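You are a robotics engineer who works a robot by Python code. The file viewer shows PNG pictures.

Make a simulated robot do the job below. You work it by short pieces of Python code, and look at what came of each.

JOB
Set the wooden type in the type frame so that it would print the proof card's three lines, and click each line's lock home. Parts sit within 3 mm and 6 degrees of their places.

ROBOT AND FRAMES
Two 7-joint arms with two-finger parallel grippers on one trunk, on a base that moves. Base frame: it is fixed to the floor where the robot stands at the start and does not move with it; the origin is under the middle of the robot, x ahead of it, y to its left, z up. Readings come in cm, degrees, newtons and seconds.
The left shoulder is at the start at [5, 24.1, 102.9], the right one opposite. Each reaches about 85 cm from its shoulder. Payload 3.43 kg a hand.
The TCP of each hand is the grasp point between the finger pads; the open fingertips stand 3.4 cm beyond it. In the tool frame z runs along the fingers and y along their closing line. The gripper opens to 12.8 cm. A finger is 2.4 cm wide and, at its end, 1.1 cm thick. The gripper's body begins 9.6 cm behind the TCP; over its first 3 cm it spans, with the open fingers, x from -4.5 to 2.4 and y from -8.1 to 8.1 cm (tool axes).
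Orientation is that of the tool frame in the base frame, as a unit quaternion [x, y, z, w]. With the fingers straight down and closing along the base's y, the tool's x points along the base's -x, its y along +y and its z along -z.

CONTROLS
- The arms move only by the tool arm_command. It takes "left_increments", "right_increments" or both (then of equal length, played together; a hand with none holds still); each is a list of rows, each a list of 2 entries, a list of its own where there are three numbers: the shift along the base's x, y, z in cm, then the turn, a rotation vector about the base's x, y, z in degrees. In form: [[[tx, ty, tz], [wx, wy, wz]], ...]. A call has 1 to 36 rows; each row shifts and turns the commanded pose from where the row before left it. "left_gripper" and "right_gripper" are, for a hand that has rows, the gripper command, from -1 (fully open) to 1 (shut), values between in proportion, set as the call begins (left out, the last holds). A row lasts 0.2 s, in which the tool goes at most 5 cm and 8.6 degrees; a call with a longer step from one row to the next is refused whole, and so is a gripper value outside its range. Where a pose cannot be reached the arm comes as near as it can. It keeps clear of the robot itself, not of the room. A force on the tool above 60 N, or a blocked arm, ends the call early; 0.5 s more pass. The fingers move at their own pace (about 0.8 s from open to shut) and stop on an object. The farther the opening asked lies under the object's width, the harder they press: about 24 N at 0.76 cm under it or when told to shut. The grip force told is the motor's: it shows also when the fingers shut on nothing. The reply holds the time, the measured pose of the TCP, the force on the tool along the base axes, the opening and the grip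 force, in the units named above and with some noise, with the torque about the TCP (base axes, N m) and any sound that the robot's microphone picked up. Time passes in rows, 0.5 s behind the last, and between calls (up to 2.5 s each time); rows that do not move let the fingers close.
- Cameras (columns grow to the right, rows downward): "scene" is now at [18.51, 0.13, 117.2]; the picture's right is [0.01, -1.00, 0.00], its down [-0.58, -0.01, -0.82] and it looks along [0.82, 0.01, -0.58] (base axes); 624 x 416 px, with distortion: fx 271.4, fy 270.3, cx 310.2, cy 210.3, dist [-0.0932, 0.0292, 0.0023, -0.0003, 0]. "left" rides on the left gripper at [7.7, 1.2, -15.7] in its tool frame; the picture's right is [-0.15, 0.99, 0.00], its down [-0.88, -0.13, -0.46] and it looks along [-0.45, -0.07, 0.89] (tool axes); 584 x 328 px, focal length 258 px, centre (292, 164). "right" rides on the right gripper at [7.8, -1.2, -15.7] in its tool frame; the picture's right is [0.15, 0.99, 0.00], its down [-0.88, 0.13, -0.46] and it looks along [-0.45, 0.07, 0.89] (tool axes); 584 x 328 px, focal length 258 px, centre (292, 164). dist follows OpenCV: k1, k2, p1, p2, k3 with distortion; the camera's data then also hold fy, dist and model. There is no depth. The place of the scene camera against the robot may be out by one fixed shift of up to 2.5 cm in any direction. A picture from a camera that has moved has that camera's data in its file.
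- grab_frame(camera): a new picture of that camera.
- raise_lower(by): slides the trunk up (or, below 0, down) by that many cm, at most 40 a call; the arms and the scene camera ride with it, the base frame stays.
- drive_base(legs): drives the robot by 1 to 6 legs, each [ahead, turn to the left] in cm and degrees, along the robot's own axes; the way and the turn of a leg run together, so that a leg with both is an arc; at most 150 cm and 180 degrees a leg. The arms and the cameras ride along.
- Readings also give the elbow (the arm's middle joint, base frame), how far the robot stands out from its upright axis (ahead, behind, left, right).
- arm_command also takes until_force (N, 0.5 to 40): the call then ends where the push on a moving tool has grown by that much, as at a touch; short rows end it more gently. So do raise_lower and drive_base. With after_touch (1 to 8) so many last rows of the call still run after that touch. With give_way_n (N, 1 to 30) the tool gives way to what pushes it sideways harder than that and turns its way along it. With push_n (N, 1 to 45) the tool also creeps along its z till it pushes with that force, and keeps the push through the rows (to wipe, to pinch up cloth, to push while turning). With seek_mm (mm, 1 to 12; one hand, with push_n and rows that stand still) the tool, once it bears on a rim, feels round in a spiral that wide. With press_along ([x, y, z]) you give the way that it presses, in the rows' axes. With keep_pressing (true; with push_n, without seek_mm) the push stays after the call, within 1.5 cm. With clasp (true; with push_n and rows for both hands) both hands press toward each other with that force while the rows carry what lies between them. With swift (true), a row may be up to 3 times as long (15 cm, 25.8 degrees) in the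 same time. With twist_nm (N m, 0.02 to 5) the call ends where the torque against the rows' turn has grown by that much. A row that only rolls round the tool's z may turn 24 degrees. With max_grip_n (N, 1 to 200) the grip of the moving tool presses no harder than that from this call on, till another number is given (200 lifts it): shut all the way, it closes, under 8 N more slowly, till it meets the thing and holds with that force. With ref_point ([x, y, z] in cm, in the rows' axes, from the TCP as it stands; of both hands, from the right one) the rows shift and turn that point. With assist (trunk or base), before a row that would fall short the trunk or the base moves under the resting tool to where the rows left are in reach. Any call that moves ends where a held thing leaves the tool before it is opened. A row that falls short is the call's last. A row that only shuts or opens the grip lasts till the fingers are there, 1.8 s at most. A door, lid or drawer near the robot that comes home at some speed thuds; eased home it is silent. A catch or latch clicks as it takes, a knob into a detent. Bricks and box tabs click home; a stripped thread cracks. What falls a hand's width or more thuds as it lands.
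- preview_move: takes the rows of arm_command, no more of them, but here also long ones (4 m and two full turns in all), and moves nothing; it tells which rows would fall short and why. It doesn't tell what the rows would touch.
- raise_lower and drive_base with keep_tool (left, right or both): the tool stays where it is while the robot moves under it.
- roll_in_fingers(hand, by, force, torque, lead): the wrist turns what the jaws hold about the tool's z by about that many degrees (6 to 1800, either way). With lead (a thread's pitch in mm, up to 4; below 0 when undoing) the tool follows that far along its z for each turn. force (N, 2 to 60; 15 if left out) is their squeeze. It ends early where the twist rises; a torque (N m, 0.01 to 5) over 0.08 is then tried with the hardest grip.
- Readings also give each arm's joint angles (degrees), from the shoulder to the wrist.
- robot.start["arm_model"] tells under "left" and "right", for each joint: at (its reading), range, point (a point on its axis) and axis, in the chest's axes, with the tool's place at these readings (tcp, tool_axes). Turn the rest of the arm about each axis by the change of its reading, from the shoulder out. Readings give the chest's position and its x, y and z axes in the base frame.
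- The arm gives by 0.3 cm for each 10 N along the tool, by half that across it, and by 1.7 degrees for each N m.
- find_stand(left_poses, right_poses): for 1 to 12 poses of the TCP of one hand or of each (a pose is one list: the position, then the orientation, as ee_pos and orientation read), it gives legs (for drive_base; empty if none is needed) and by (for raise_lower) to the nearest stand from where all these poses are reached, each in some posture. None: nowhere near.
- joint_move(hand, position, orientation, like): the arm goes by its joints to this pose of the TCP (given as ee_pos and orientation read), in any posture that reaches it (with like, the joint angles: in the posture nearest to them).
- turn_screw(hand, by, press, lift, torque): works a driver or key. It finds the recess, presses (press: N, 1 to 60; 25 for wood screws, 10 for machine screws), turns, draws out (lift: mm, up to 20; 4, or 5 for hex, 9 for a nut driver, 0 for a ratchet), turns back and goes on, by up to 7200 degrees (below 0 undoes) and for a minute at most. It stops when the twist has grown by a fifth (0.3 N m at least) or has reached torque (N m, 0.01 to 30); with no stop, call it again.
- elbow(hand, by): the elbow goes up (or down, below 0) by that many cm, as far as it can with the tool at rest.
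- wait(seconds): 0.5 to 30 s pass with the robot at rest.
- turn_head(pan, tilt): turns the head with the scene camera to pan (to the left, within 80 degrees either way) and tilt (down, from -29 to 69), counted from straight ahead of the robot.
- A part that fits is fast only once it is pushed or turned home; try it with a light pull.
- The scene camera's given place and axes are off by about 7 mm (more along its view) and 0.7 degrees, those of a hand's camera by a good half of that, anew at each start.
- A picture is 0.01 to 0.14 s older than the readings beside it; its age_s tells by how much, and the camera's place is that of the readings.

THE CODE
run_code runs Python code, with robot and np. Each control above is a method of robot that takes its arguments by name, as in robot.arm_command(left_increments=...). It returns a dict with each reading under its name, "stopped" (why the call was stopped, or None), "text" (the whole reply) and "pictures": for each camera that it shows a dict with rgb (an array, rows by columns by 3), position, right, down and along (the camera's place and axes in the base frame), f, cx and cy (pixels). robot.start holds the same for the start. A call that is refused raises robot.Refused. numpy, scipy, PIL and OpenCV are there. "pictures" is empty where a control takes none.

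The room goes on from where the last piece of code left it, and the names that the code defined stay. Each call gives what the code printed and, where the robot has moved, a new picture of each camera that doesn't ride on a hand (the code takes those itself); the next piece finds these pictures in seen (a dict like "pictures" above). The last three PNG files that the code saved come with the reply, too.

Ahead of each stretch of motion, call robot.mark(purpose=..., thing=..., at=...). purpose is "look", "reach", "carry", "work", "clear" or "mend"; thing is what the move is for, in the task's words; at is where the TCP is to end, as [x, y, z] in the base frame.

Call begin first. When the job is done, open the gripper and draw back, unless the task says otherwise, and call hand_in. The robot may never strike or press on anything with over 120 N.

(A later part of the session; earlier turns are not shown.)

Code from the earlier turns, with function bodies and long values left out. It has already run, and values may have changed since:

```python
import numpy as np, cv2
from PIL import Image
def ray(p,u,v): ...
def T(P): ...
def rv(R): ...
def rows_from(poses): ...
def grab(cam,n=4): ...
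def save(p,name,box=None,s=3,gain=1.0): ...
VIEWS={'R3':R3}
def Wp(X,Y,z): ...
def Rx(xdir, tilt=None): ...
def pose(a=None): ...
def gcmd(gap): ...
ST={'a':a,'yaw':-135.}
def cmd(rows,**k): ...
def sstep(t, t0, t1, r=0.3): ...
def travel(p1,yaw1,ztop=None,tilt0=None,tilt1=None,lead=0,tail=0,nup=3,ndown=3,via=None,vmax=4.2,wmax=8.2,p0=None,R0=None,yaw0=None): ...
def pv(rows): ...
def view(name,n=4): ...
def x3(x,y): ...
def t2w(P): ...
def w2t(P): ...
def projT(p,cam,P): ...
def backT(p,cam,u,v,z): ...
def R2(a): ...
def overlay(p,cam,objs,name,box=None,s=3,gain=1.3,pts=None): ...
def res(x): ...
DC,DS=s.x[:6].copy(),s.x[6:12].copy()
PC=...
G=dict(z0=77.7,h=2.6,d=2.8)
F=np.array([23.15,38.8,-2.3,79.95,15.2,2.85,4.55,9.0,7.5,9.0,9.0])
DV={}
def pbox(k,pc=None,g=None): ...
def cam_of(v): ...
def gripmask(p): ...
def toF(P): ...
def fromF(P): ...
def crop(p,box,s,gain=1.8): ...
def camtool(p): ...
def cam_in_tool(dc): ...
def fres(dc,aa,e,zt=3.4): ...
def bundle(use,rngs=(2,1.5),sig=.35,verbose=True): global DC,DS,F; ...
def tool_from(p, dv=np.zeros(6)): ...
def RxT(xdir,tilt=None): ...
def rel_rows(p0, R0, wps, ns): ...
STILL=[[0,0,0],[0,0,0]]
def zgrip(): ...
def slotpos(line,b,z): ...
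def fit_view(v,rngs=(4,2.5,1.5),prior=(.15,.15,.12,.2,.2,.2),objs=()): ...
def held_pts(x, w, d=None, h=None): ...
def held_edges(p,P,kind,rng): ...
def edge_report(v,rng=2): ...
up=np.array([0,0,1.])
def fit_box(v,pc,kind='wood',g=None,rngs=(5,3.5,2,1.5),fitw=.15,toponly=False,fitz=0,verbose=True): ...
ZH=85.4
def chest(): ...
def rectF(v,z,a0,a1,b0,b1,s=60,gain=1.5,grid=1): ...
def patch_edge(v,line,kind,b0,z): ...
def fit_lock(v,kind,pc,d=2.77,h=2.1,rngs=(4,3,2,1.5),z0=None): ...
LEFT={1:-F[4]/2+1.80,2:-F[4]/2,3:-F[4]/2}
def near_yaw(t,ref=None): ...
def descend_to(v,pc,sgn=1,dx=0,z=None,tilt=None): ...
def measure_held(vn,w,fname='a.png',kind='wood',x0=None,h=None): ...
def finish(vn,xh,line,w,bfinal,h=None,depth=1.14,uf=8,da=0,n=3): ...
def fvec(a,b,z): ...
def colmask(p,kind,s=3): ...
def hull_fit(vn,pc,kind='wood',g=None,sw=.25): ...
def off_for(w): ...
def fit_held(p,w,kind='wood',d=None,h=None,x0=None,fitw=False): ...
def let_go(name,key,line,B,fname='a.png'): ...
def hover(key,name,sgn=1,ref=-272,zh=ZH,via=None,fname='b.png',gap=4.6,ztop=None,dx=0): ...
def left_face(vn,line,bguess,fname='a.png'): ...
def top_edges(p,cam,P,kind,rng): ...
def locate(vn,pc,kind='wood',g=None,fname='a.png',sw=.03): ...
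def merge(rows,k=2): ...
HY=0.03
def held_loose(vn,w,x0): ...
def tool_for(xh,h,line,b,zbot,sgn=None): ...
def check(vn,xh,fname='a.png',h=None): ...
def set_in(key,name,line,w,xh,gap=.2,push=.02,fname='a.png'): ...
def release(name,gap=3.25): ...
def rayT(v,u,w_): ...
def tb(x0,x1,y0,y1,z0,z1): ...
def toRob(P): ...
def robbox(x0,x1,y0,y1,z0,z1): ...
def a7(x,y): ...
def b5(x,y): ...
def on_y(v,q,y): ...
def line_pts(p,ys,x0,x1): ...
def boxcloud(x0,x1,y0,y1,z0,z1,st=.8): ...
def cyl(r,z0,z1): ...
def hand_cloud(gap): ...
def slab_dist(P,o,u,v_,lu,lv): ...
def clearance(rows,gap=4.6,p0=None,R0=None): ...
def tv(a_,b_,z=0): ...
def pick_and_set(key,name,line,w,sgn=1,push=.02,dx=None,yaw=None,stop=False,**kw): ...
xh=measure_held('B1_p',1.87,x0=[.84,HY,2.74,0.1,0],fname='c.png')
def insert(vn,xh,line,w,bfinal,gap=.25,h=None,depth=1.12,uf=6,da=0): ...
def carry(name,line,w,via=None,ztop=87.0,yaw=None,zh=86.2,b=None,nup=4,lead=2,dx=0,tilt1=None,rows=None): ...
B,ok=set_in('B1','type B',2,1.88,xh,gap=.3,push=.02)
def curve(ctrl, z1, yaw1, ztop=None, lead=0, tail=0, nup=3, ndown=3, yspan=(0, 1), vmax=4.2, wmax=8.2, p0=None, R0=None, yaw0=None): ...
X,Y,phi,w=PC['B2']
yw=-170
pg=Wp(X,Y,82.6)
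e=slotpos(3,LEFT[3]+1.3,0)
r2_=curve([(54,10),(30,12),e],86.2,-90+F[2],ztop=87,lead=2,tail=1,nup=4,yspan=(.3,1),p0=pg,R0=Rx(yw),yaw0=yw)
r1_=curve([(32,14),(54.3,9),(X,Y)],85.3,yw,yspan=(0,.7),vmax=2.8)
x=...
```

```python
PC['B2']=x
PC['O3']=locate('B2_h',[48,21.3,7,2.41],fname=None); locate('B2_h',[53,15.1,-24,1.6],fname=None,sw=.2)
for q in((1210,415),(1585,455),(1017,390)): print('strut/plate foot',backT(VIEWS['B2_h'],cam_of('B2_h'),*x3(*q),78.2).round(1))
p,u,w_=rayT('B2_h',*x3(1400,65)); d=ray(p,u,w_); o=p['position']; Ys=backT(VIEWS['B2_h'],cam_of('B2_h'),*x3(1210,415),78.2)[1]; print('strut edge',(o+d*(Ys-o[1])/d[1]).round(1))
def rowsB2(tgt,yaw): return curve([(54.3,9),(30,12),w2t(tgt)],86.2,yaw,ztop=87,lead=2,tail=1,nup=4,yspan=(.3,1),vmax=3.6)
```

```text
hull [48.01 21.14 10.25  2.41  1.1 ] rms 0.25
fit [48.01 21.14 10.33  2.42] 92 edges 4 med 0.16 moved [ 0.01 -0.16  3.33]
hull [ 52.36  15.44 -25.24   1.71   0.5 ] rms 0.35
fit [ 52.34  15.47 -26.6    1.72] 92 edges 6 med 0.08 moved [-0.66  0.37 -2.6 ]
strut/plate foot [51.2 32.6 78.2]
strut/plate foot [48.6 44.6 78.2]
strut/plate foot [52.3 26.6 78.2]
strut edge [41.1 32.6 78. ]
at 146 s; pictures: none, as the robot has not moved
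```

```python
ok=pick_and_set('B2','type B',3,1.92,sgn=-1,dx=0,yaw=-90,rows=rowsB2)
```

```text
correction [-0.02 -0.17 -2.69] [ 0.2 -0.4 -0.4]
t=147.2 stop=None T=[53.23 22.4 ] z=82.62 xdir=-170.6 lean=0.3 F=[0.7, -0.6, -0.8] M=[0.03, 0.03, 0.0] gap=4.61 grip=0.0 q=[74.7, 67.5, -109.0, 42.3, -68.3, 63.8, -163.4] elb=[28. 12.],119
  >> right joints allow a turn about the tool's z of: [340.0, -10.0]
preview 21 every row is in reach
clearance card, lantern card, back wall, left wall [ 1.5 13.5  0.8 24.5] at rows [ 3  7  2 19]
t=152.6 stop=None T=[18.94 32.49] z=85.98 xdir=-92.5 lean=0.3 F=[1.0, 0.1, 0.2] M=[0.0, 0.0, 0.01] gap=2.68 grip=24.0 q=[77.4, 81.2, -106.7, 130.0, -111.0, 69.2, -159.3] elb=[26.  5.],121
  >> right joints allow a turn about the tool's z of: [330.0, -10.0]
view B2_p [-0.05 -0.01  0.04  0.   -0.03  0.04] 127 med 0.09
held [-0.1   0.03  2.72  0.06 -0.    1.91] 55 0.23
bottom a -4.4 b -7.45 -5.53 z-top 1.7 yaw 179.8
t=154.8 stop=None T=[18.71 32.25] z=83.34 xdir=-92.0 lean=0.5 F=[2.0, 1.3, 2.9] M=[0.04, -0.11, -0.04] gap=2.68 grip=24.1 q=[78.4, 79.2, -113.7, 128.0, -115.1, 64.2, -157.7] elb=[26.  6.],120
  >> right joints allow a turn about the tool's z of: [330.0, -10.0]
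view B2_d [-0.11 -0.01  0.08 -0.01 -0.02  0.08] 112 med 0.12
bottom a -4.55 b -7.74 -5.83 z-top -1.06 yaw 0.2
force a,b,z [1.4 2.  2.9] gap 0.11
t=156.9 stop=None T=[18.87 32.18] z=85.88 xdir=-92.0 lean=0.1 F=[-0.8, 0.4, 0.9] M=[0.03, 0.02, -0.02] gap=3.31 grip=0.1 q=[81.0, 81.3, -111.2, 130.6, -111.8, 68.7, -158.9] elb=[26.  6.],121
  >> right joints allow a turn about the tool's z of: [330.0, -10.0]
view B2_r [-0.07  0.07  0.03 -0.03 -0.07 -0.01] 106 med 0.09
left face [-5.83 -5.82 -5.83 -5.83] expected -5.83
LEFT 3 -5.83 from the end 2.02
at 157 s; pictures: scene, c.png, a.png
```

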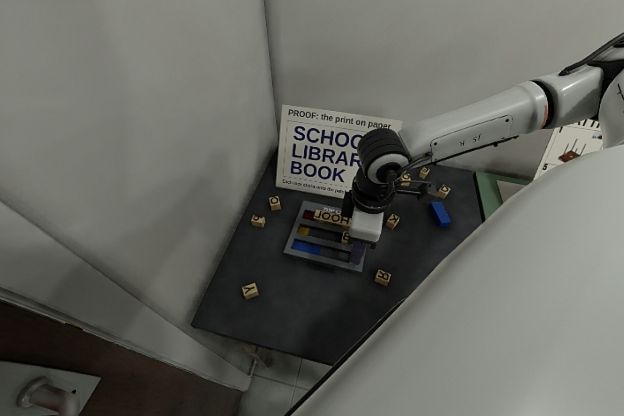

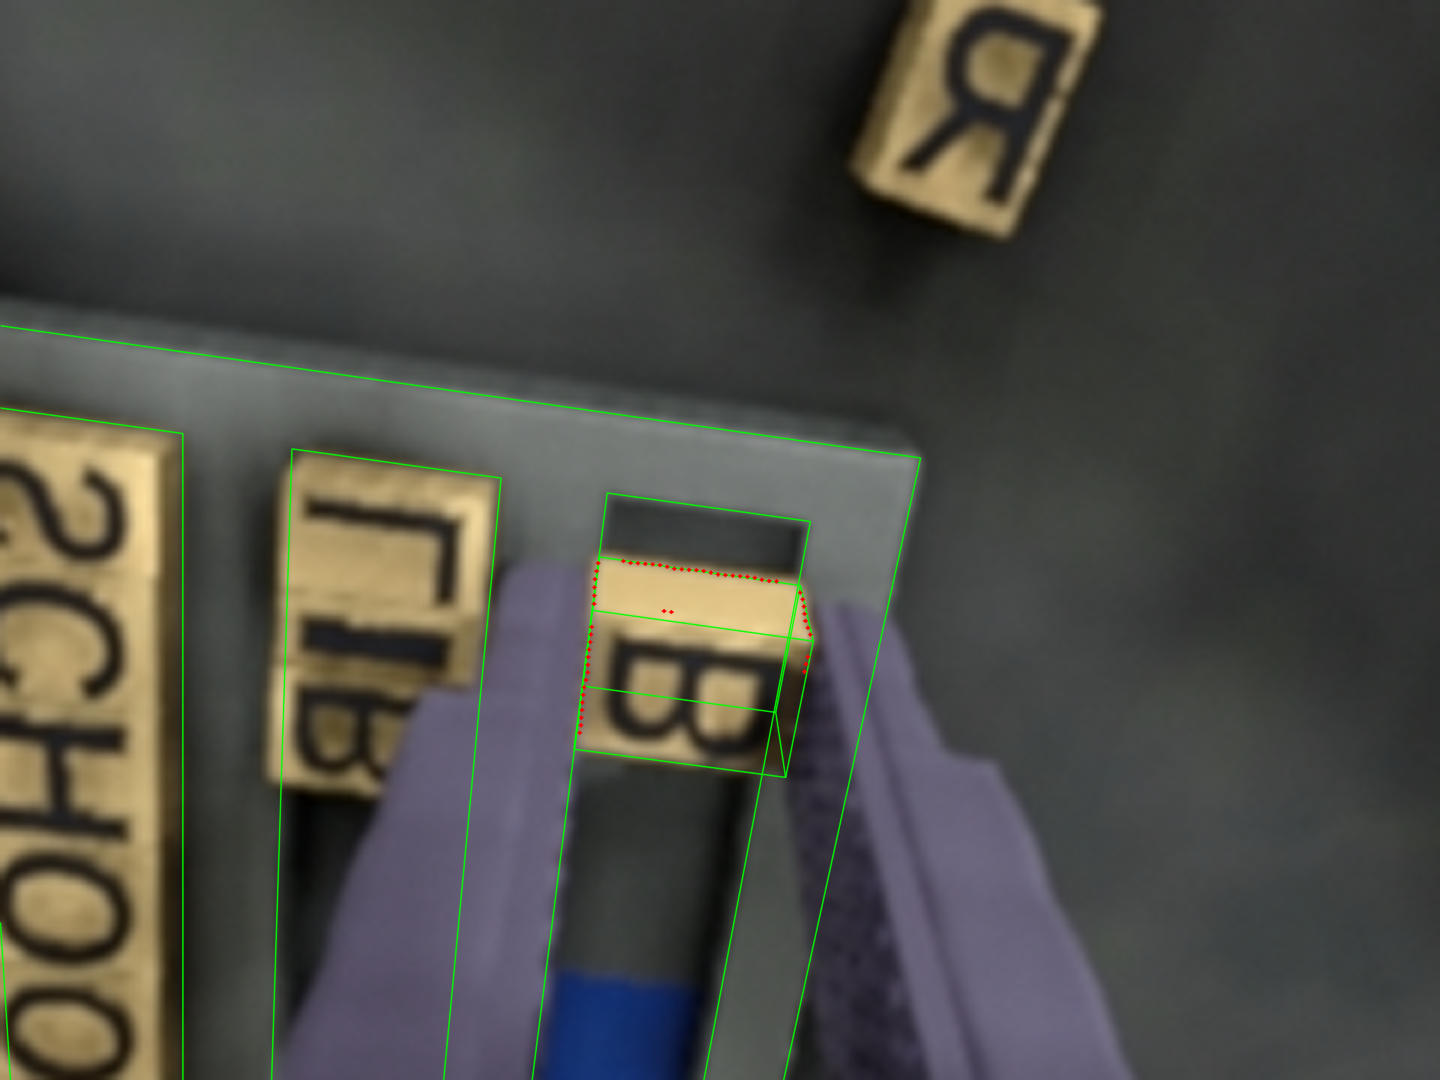

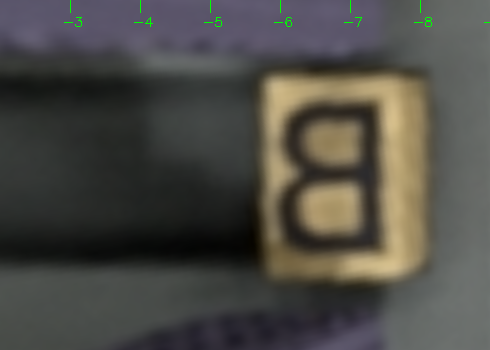

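```python
LEFT[3]=-5.87
X,Y,phi,w=PC['O3']; yw=near_yaw(phi+90,-272); dx=off_for(2.42); Rg=RxT(yw)
for oy in(0,.8,1.6):
    ph=np.array([X,Y,85.3])+Rg[:,0]*dx-Rg[:,1]*oy
    r1_=curve([(30,20),ph],85.3,yw,yspan=(0,1)); print(oy,len(r1_)); clearance(r1_+[[[0,0,-2.7],[0,0,0]]],2.8+2*oy+1.3)
pv(r1_)
```

```text
0 23
clearance card, lantern card, back wall, left wall [-0.2 21.7  4.7 25. ] at rows [18 16 22  0]
0.8 23
clearance card, lantern card, back wall, left wall [-0.2 21.7  5.5 25. ] at rows [18 23 22  0]
1.6 23
clearance card, lantern card, back wall, left wall [-0.3 21.6  6.3 25. ] at rows [16 23 22  0]
preview 23 every row is in reach
at 157 s; pictures: scene
```

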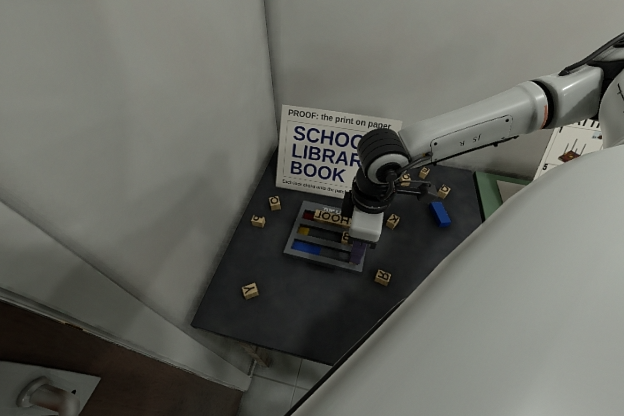

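```python
for oy in(0,.8,1.6):
    ph=np.array([X,Y,85.3])+Rg[:,0]*dx-Rg[:,1]*oy
    r1_=curve([(27,20),(40,14),ph],85.3,yw,yspan=(0,.92)); print(oy,len(r1_)); clearance(r1_,7.2); clearance([[[0,0,-2.7],[0,0,0]]],2.8+2*oy+1.3,t2w(ph),Rx(yw))
pv(r1_)
```

```text
0 25
clearance card, lantern card, back wall, left wall [ 1.9 19.1  4.7 25. ] at rows [24 16 24  0]
clearance card, lantern card, back wall, left wall [-0.  21.8  4.7 31.2] at rows [0 0 0 0]
0.8 25
clearance card, lantern card, back wall, left wall [ 2.1 19.2  5.5 25. ] at rows [24 16 24  0]
clearance card, lantern card, back wall, left wall [ 0.7 21.7  5.5 31.4] at rows [0 0 0 0]
1.6 25
clearance card, lantern card, back wall, left wall [ 2.4 19.4  6.3 25. ] at rows [24 16 24  0]
clearance card, lantern card, back wall, left wall [ 1.3 21.6  6.3 31.5] at rows [0 0 0 0]
preview 25 every row is in reach
at 157 s; pictures: scene
```

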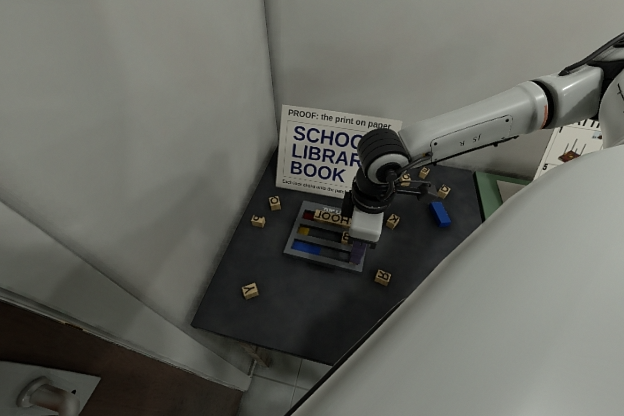

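```python
robot.mark(purpose='reach',thing='type O beside the card',at=t2w([ph[0],ph[1],82.6]).round(1).tolist())
cmd(r1_,right_gripper=gcmd(7.3)); view('O3_h'); x=locate('O3_h',PC['O3'],fname='b.png'); save(VIEWS['O3_h'],'a.png',None,2.5,1.3)
```

```text
t=162.3 stop=None T=[46.29 20.99] z=85.34 xdir=-259.5 lean=0.1 F=[0.3, 0.0, 0.6] M=[0.0, -0.01, 0.0] gap=7.32 grip=0.1 q=[82.6, 84.9, -109.1, 74.6, -83.1, 64.4, -56.9] elb=[25.  4.],122
  >> right joints allow a turn about the tool's z of: [220.0, -110.0]
hull [48.02 21.19 10.29  2.39  0.66] rms 0.47
fit [48.03 21.23  9.89  2.39] 87 edges 7 med 0.23 moved [ 0.02  0.09 -0.44]
at 162 s; pictures: scene, b.png, a.png
```

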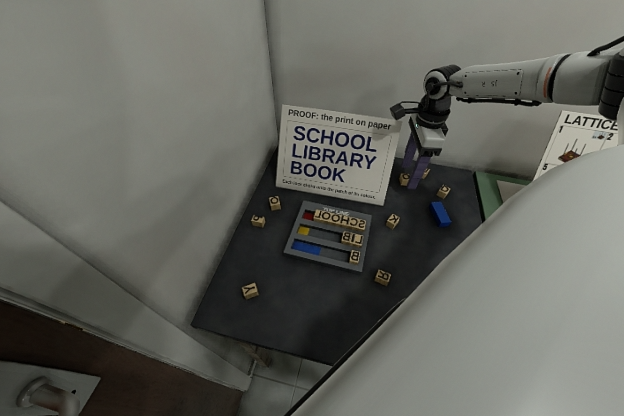

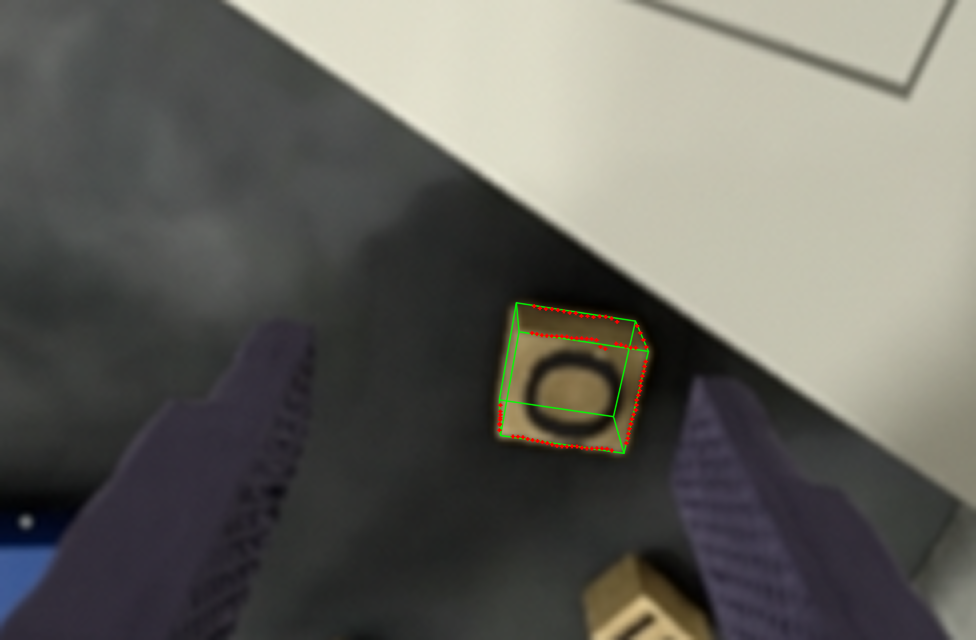

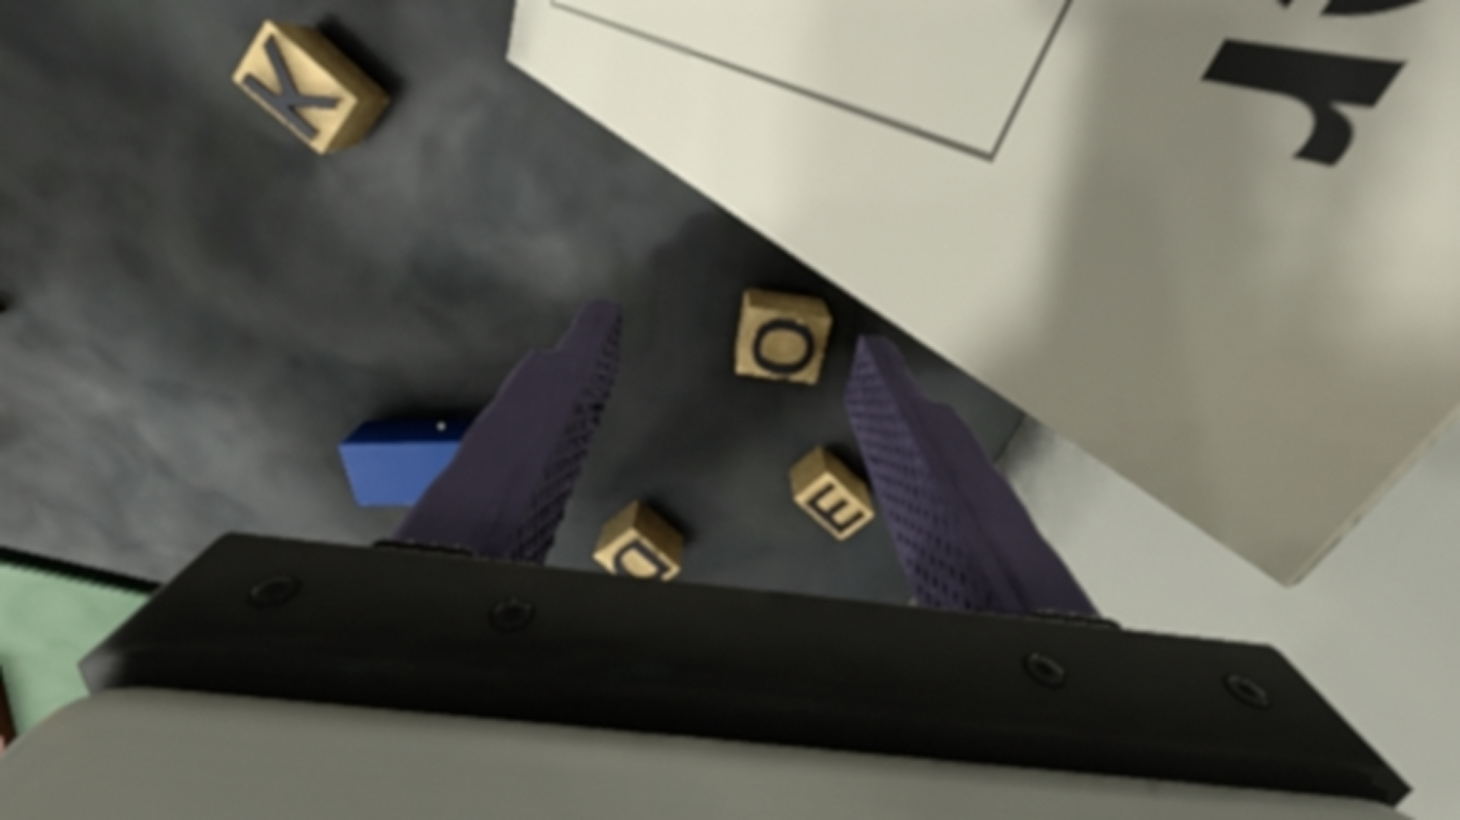

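```python
PC['O3']=x
p,u,w_=rayT('O3_h',1290/2.5,585/2.5); d=ray(p,u,w_); o=p['position']; cc=o+d*(26.75-o[1])/d[1]; print('card corner',cc.round(1),'camera',o.round(1))
assert abs(cc[0]-47.9)<.7 and cc[2]<98.2
Rg=RxT(x[2]+90); pc=np.array(x); pc[:2]-=Rg[:2,1]*1.6; ST['sgn']=1
descend_to('O3_h',pc,dx=dx)
cmd([STILL],right_gripper=gcmd(2.0)); v=view('O3_g',2); xh,mh=fit_held(v,2.41,x0=[-dx,HY,2.71,.1,0],fitw=True)
overlay(v,cam_in_tool(DC),[held_pts(xh[:5],xh[5])],'a.png',(220,70,380,190),6);
```

```text
card corner [48.1 26.8 97.4] camera [ 43.6  28.4 100.6]
correction [ 0.07  0.   -2.71] [ 0.  -0.  -0.6]
t=163.1 stop=None T=[46.41 21.09] z=82.48 xdir=-260.3 lean=0.1 F=[0.3, 0.3, -0.7] M=[0.0, -0.01, 0.02] gap=7.32 grip=0.1 q=[78.8, 82.1, -110.4, 71.6, -80.6, 59.8, -57.1] elb=[26.  5.],121
  >> right joints allow a turn about the tool's z of: [230.0, -110.0]
t=164.8 stop=None T=[46.43 21.05] z=82.50 xdir=-260.4 lean=0.3 F=[0.7, -0.7, 0.0] M=[-0.03, 0.02, -0.01] gap=2.74 grip=23.5 q=[78.8, 82.5, -110.4, 72.1, -81.1, 59.4, -56.7] elb=[26.  5.],121
  >> left_mean force: [0.0, 0.16, 0.02]
  >> right_mean force: [0.14, -0.02, 0.23]
  >> right joints allow a turn about the tool's z of: [230.0, -110.0]
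held [-0.55  0.03  2.73  0.11  0.17  2.34] 101 0.24
at 165 s; pictures: scene, a.png
```

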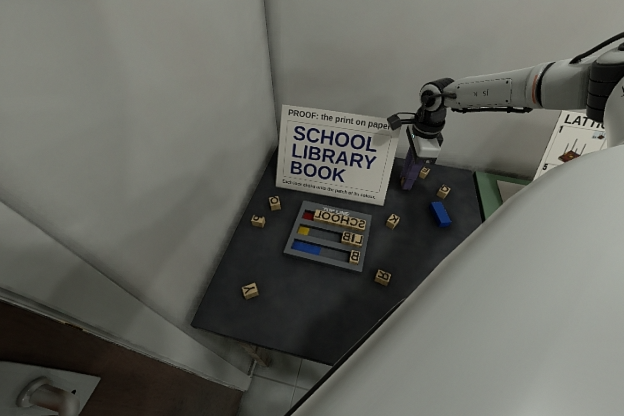

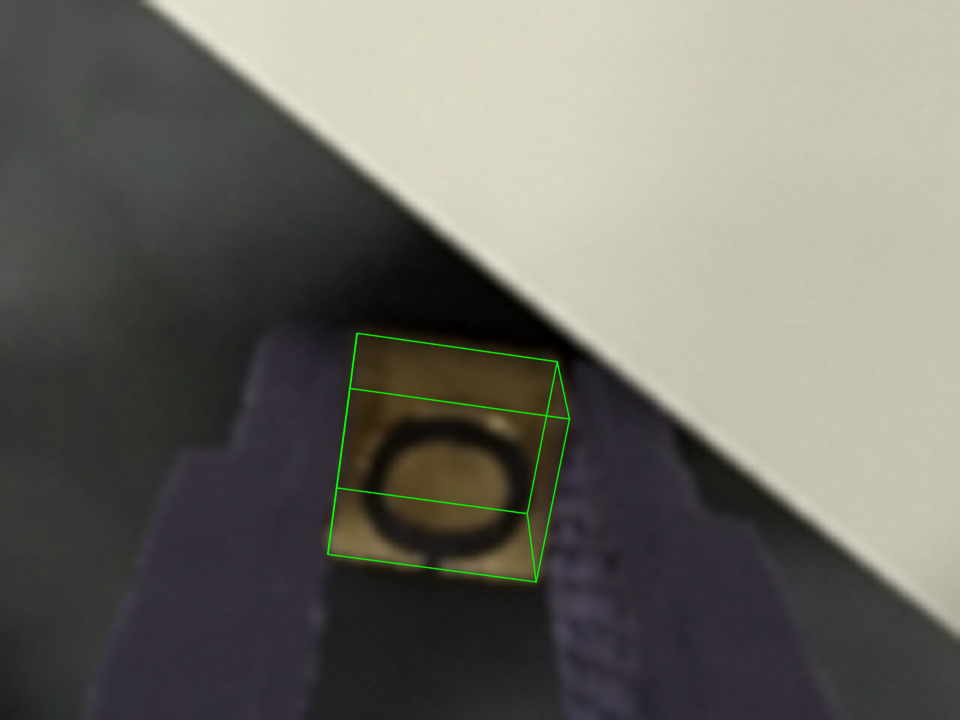

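```python
dx=.53; tgt=slotpos(3,LEFT[3]+1.21+.35+dx,86.2)
rows=curve([(30,18),tgt],86.2,-270+F[2],ztop=87,lead=2,tail=1,nup=4,yspan=(.2,1))
if pv(rows) and clearance(rows,2.8)>.8:
    robot.mark(purpose='carry',thing='type O to line 3',at=t2w(slotpos(3,LEFT[3]+1.21+dx,83.3)).round(1).tolist())
    cmd(rows); xh=measure_held('O3_p',2.41,x0=[-dx,HY,2.72,.1,0],fname='c.png')
    B,ok=set_in('O3','type O',3,2.42,xh)
    if ok: let_go('type O','O3',3,B)
```

```text
preview 14 every row is in reach
clearance card, lantern card, back wall, left wall [ 1.4 21.5  6.3 17.2] at rows [ 0  0  0 12]
t=168.0 stop=None T=[18.77 35.38] z=86.37 xdir=-272.3 lean=0.3 F=[0.0, -0.2, -1.0] M=[0.01, 0.01, -0.01] gap=2.72 grip=23.8 q=[83.6, 74.8, -111.4, 127.2, -108.8, 69.4, 23.6] elb=[27.  9.],121
  >> right joints allow a turn about the tool's z of: [150.0, -200.0]
view O3_p [-0.02 -0.   -0.04 -0.03 -0.05  0.  ] 181 med 0.15
held [-0.52  0.02  2.75  0.08 -0.06  2.41] 74 0.17
bottom a -4.71 b -5.2 -2.79 z-top 1.93 yaw 0.0
t=170.2 stop=None T=[18.9  34.73] z=83.41 xdir=-272.1 lean=0.3 F=[-0.7, 0.9, 0.6] M=[0.02, 0.02, 0.04] gap=2.72 grip=24.1 q=[79.6, 74.0, -113.0, 124.7, -112.6, 65.1, 23.8] elb=[27.  9.],120
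  >> right joints allow a turn about the tool's z of: [150.0, -200.0]
view O3_d [ 0.1  -0.09  0.02  0.04 -0.12 -0.03] 203 med 0.19
bottom a -4.47 b -5.86 -3.45 z-top -1.05 yaw 0.0
force a,b,z [-1.   0.6  0.6] gap 0.01
t=171.9 stop=None T=[19.14 34.68] z=85.80 xdir=-272.1 lean=0.3 F=[0.2, -0.4, 0.1] M=[0.02, 0.02, 0.03] gap=3.2 grip=0.1 q=[82.1, 76.2, -110.8, 127.1, -109.6, 68.8, 22.4] elb=[27.  8.],121
  >> right joints allow a turn about the tool's z of: [150.0, -190.0]
view O3_r [-0.09  0.01  0.06 -0.09 -0.17  0.05] 186 med 0.17
left face [-3.47 -3.48 -3.48 -3.49] expected -3.45
LEFT 3 -3.48 from the end 4.37
at 172 s; pictures: scene, c.png, a.png
```

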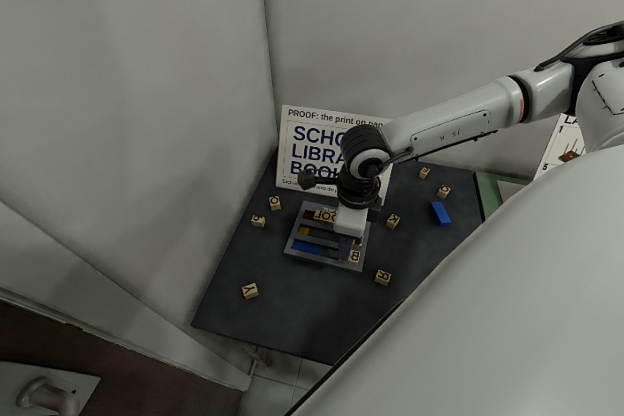

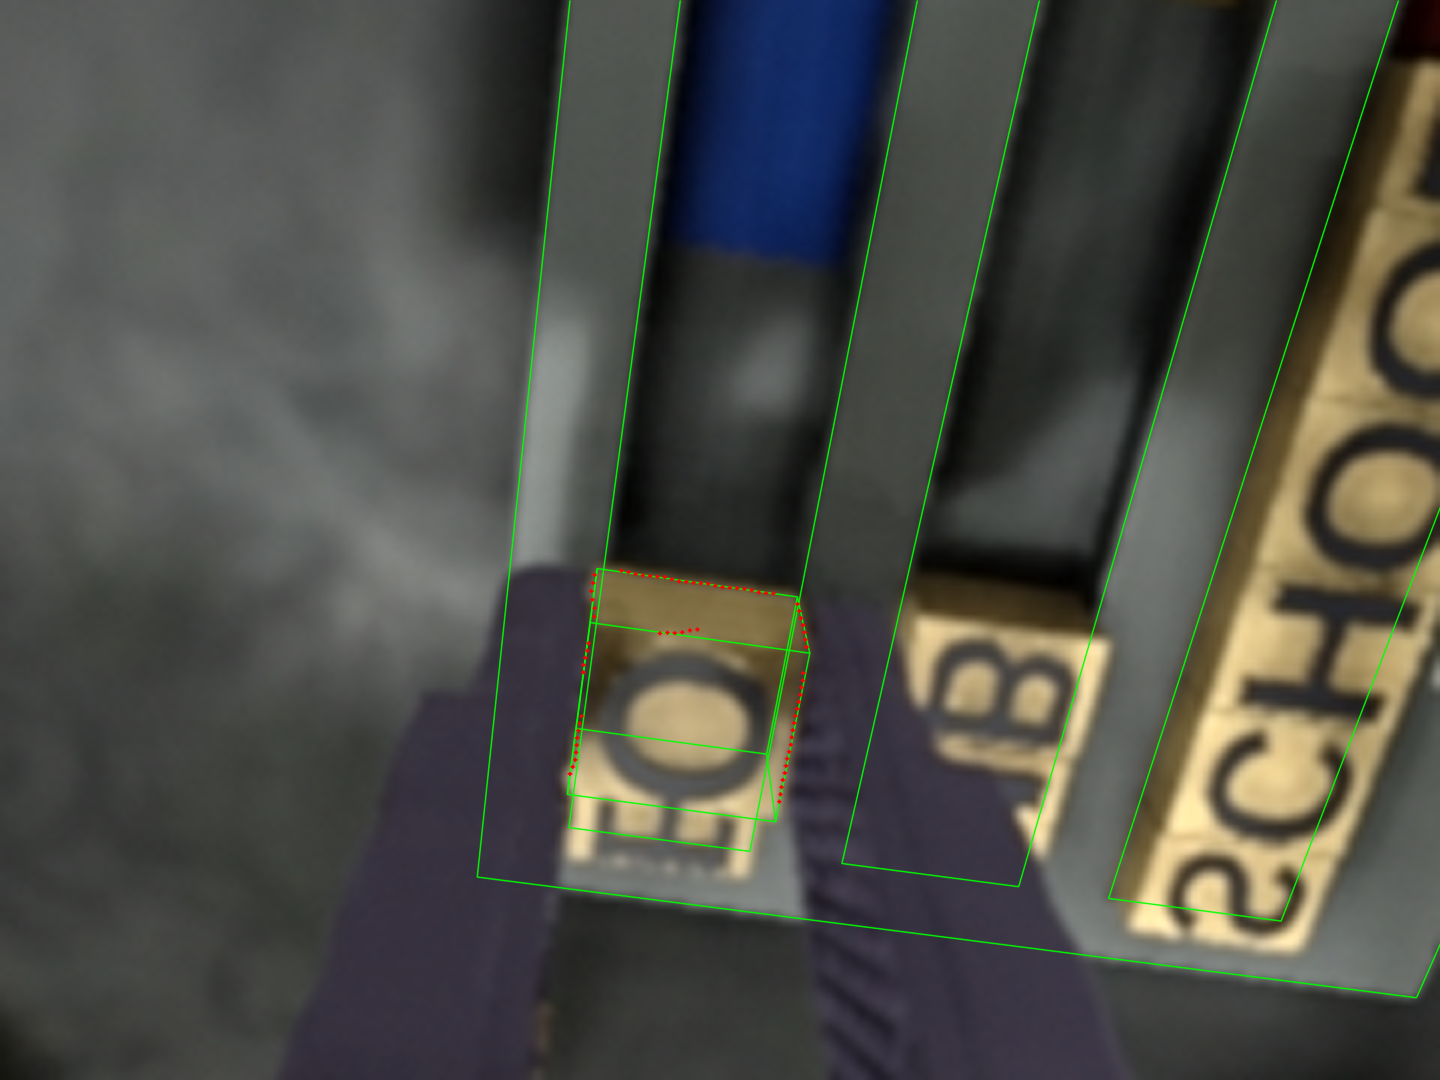

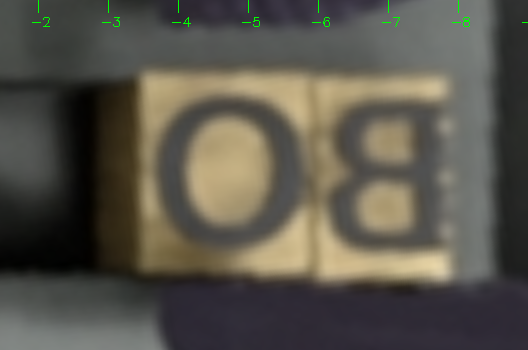

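```python
S8=grab('scene',6); VIEWS['S8']=S8
for v in('R3','S3','S8'):
    for ph in(28.5,118.5):
        print(v,ph,end=' '); hull_fit(v,[30.8,55,ph,2.41],sw=.01)
def rectT(v,z,X0,X1,Y0,Y1,s=70,gain=1.6):
    p=VIEWS[v];cam=cam_of(v); Xs=X1-(np.arange(int((X1-X0)*s))+.5)/s; Ys=Y1-(np.arange(int((Y1-Y0)*s))+.5)/s; YY,XX=np.meshgrid(Ys,Xs)
    uv=projT(p,cam,np.stack([XX,YY,np.full(XX.shape,z)],-1).reshape(-1,3)).reshape(XX.shape+(2,)).astype(np.float32)
    return np.clip(cv2.remap(np.asarray(p['rgb'],np.float32),uv[...,0],uv[...,1],cv2.INTER_CUBIC)*gain,0,255).astype(np.uint8)
Image.fromarray(np.hstack([rectT(v,79.9,21,34,51,60) for v in('R3','S3','S8')])).save('a.png')
```

```text
R3 28.5 hull [30.81 54.92 25.57  2.41  0.76] rms 0.31
R3 118.5 hull [ 30.83  54.93 116.46   2.41   0.65] rms 0.46
S3 28.5 hull [30.5  54.85 31.59  2.41 -0.63] rms 0.37
S3 118.5 hull [ 30.53  54.84 117.2    2.41  -0.69] rms 0.44
S8 28.5 hull [30.52 54.93 25.82  2.41 -0.08] rms 0.28
S8 118.5 hull [ 30.49  54.91 117.6    2.41  -0.24] rms 0.38
at 172 s; pictures: a.png
```

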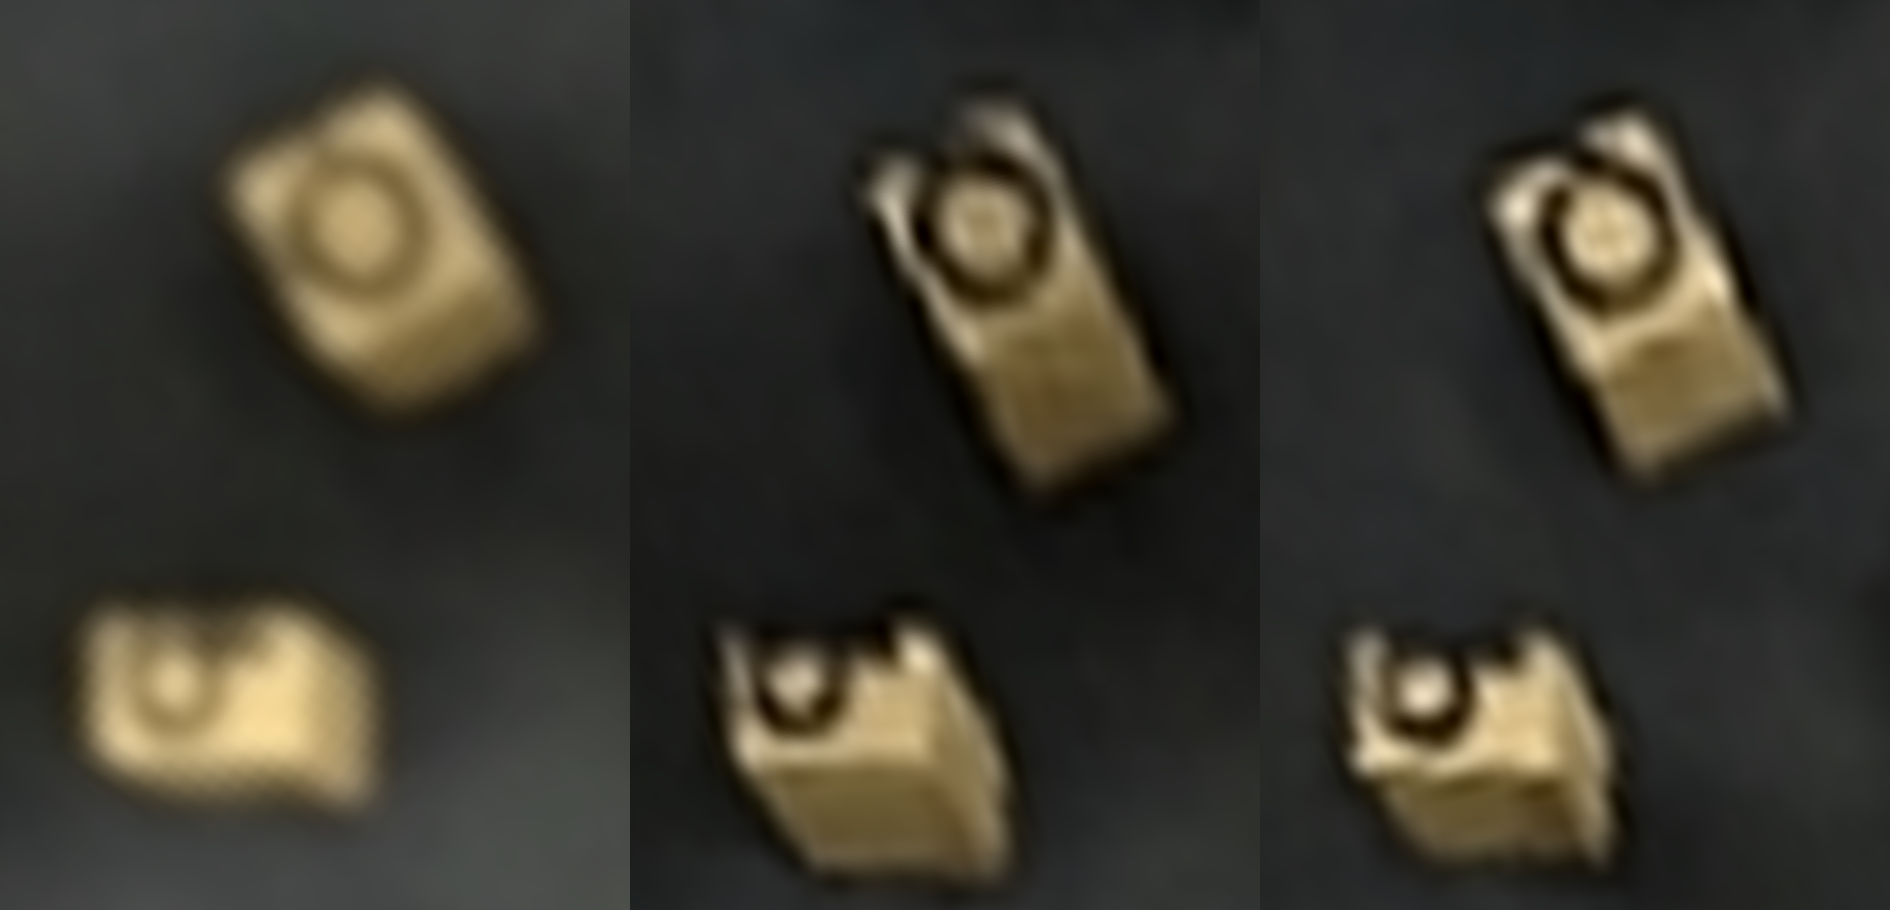

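```python
PC['O4']=np.array([30.7,54.95,27.5,2.41]); X,Y,phi,w=PC['O4']; yw=near_yaw(phi-90,-420); dx=off_for(2.42); ph=np.array([X,Y,85.3])+RxT(yw)[:,0]*dx
r1_=curve([(24,43),ph],85.3,yw,yspan=(0,.92)); c_=clearance(r1_+[[[0,0,-2.7],[0,0,0]]])
if pv(r1_) and c_>1:
    robot.mark(purpose='reach',thing='type O near the wall',at=t2w([ph[0],ph[1],82.6]).round(1).tolist())
    cmd(r1_,right_gripper=gcmd(4.6)); view('O4_h'); x=locate('O4_h',PC['O4'],fname='b.png'); hull_fit('O4_h',[X,Y,phi+90,w],sw=.01)
```

```text
clearance card, lantern card, back wall, left wall [ 2.4 41.7 21.4  2.4] at rows [23  0 22 22]
preview 23 every row is in reach
t=176.8 stop=None T=[30.9  54.69] z=85.22 xdir=-422.7 lean=0.2 F=[-0.3, 0.1, 0.4] M=[0.0, 0.0, 0.0] gap=4.59 grip=0.0 q=[79.4, 41.8, -99.0, 71.6, -92.5, 72.2, 148.8] elb=[27. 26.],118
  >> right joints allow a turn about the tool's z of: [20.0, -320.0]
hull [30.79 54.75 28.45  2.4   0.68] rms 0.46
fit [30.81 54.72 27.97  2.42] 103 edges 7 med 0.19 moved [ 0.11 -0.23  0.47]
hull [ 30.8   54.77 118.02   2.41   0.17] rms 1.56
at 177 s; pictures: scene, b.png
```

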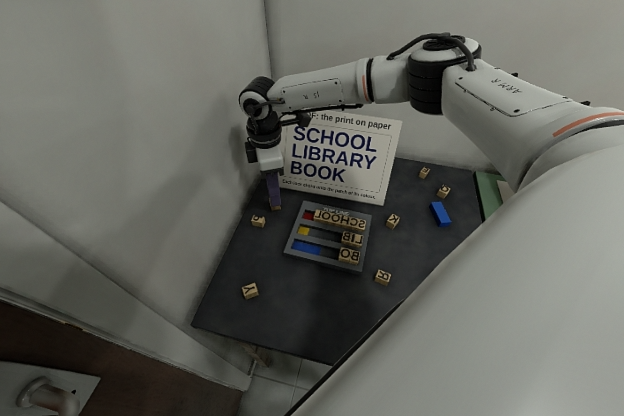

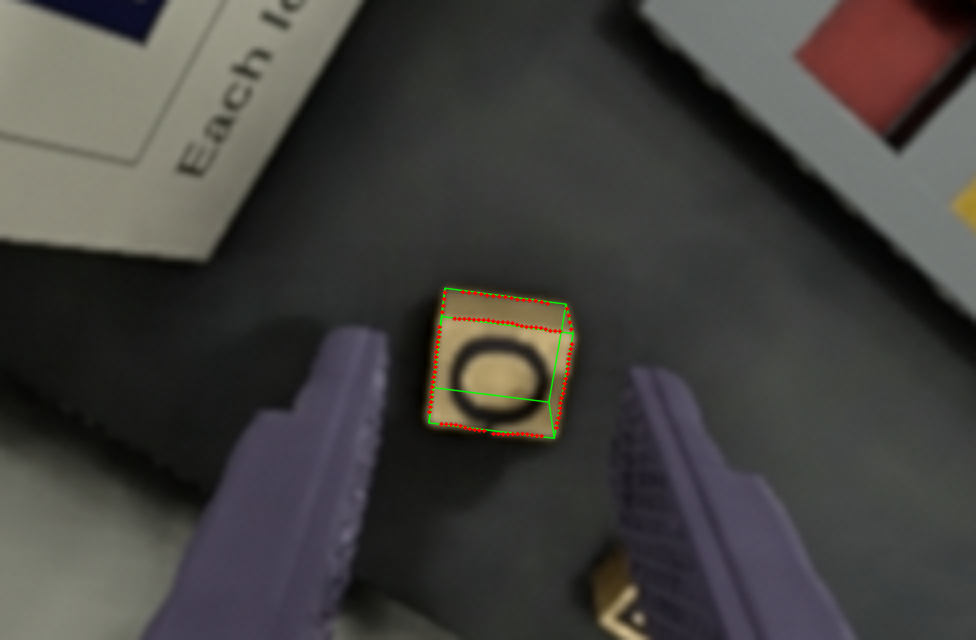

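```python
PC['O4']=np.array([x[0],x[1],x[2]-180,x[3]])
ok=pick_and_set('O4','type O',3,2.42,rows=lambda tgt,yaw:curve([(24,44),w2t(tgt)],86.2,yaw,ztop=87,lead=2,tail=1,nup=4,yspan=(.08,1)))
def hover(key,name,sgn=1,ref=-272,zh=ZH,via=None,fname='b.png',gap=4.6,ztop=None,dx=0,kind='wood',g=None,sw=.03):
    X,Y,phi,w0=PC[key]; yaw=near_yaw(phi+90*sgn,ref)
    rows=travel(t2w(np.array([X,Y,zh])+RxT(yaw)[:,0]*dx),yaw,via=via,ztop=ztop)
    if not pv(rows) or clearance(rows+[[[0,0,-2.7],[0,0,0]]],gap)<.8: return None
    robot.mark(purpose='reach',thing=name,at=Wp(X,Y,zgrip()).round(1).tolist())
    cmd(rows,right_gripper=gcmd(gap)); vn=key+'_h'; view(vn)
    return locate(vn,PC[key],kind,g,fname=fname,sw=sw)
if ok: x=hover('K','type K',dx=off_for(2.09),ztop=85.8)
```

```text
correction [-0.02 -0.08 -2.71] [-0.1 -0.2  0.7]
t=177.7 stop=None T=[30.92 54.54] z=82.51 xdir=-422.1 lean=0.5 F=[-0.2, -0.2, -0.3] M=[-0.05, 0.0, 0.01] gap=4.59 grip=0.0 q=[76.7, 40.1, -99.4, 68.4, -93.2, 69.9, 147.1] elb=[26. 27.],117
  >> right joints allow a turn about the tool's z of: [20.0, -320.0]
preview 26 every row is in reach
clearance card, lantern card, back wall, left wall [ 3.2 44.4 21.2  2.4] at rows [ 0 21  0  0]
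t=184.0 stop=None T=[19.05 37.38] z=86.38 xdir=-272.4 lean=0.4 F=[0.1, -0.5, -0.4] M=[0.0, -0.04, 0.02] gap=2.71 grip=23.5 q=[82.6, 71.1, -109.1, 124.0, -107.0, 70.0, 23.9] elb=[27. 11.],120
  >> right joints allow a turn about the tool's z of: [150.0, -200.0]
view O4_p [ 0.06  0.    0.15 -0.   -0.02 -0.08] 192 med 0.17
held [-0.41  0.02  2.74  0.08  0.02  2.41] 68 0.2
bottom a -4.52 b -3.1 -0.69 z-top 1.94 yaw -0.0
t=186.1 stop=None T=[18.94 36.96] z=83.32 xdir=-272.3 lean=0.3 F=[1.5, 0.1, -0.4] M=[-0.02, -0.04, -0.01] gap=2.71 grip=24.0 q=[81.4, 69.4, -113.8, 122.3, -111.3, 65.5, 25.9] elb=[28. 12.],120
  >> right joints allow a turn about the tool's z of: [150.0, -200.0]
view O4_d [ 0.09 -0.04 -0.04 -0.04 -0.05  0.04] 210 med 0.18
bottom a -4.53 b -3.5 -1.09 z-top -1.04 yaw -0.1
force a,b,z [ 1.4  0.7 -0.4] gap -0.01
t=187.8 stop=None T=[19.   37.01] z=86.03 xdir=-272.2 lean=0.2 F=[-0.5, -0.2, 0.2] M=[-0.02, 0.0, 0.02] gap=3.33 grip=0.1 q=[84.0, 71.4, -111.6, 124.7, -108.1, 69.1, 24.6] elb=[28. 11.],121
  >> right joints allow a turn about the tool's z of: [150.0, -200.0]
view O4_r [-0.05  0.01 -0.03  0.02  0.01  0.01] 187 med 0.15
left face [-1.18 -1.17 -1.17 -1.17] expected -1.09
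LEFT 3 -1.17 from the end 6.69
preview 7 every row is in reach
clearance card, lantern card, back wall, left wall [ 2.9 26.  20.5 15.8] at rows [7 7 6 0]
t=189.6 stop=None T=[31.88 24.34] z=85.23 xdir=-296.8 lean=0.3 F=[0.3, 0.3, -0.9] M=[-0.04, 0.02, 0.01] gap=4.58 grip=0.0 q=[80.5, 95.0, -108.2, 111.3, -99.8, 63.9, 10.4] elb=[22. -1.],122
  >> right joints allow a turn about the tool's z of: [160.0, -180.0]
hull [ 31.93  24.1  -24.83   2.04  -0.18] rms 0.68
fit [ 31.89  24.12 -26.52   2.09] 91 edges 6 med 0.13 moved [-0.    0.15 -0.02]
at 190 s; pictures: scene, c.png, a.png, b.png
```

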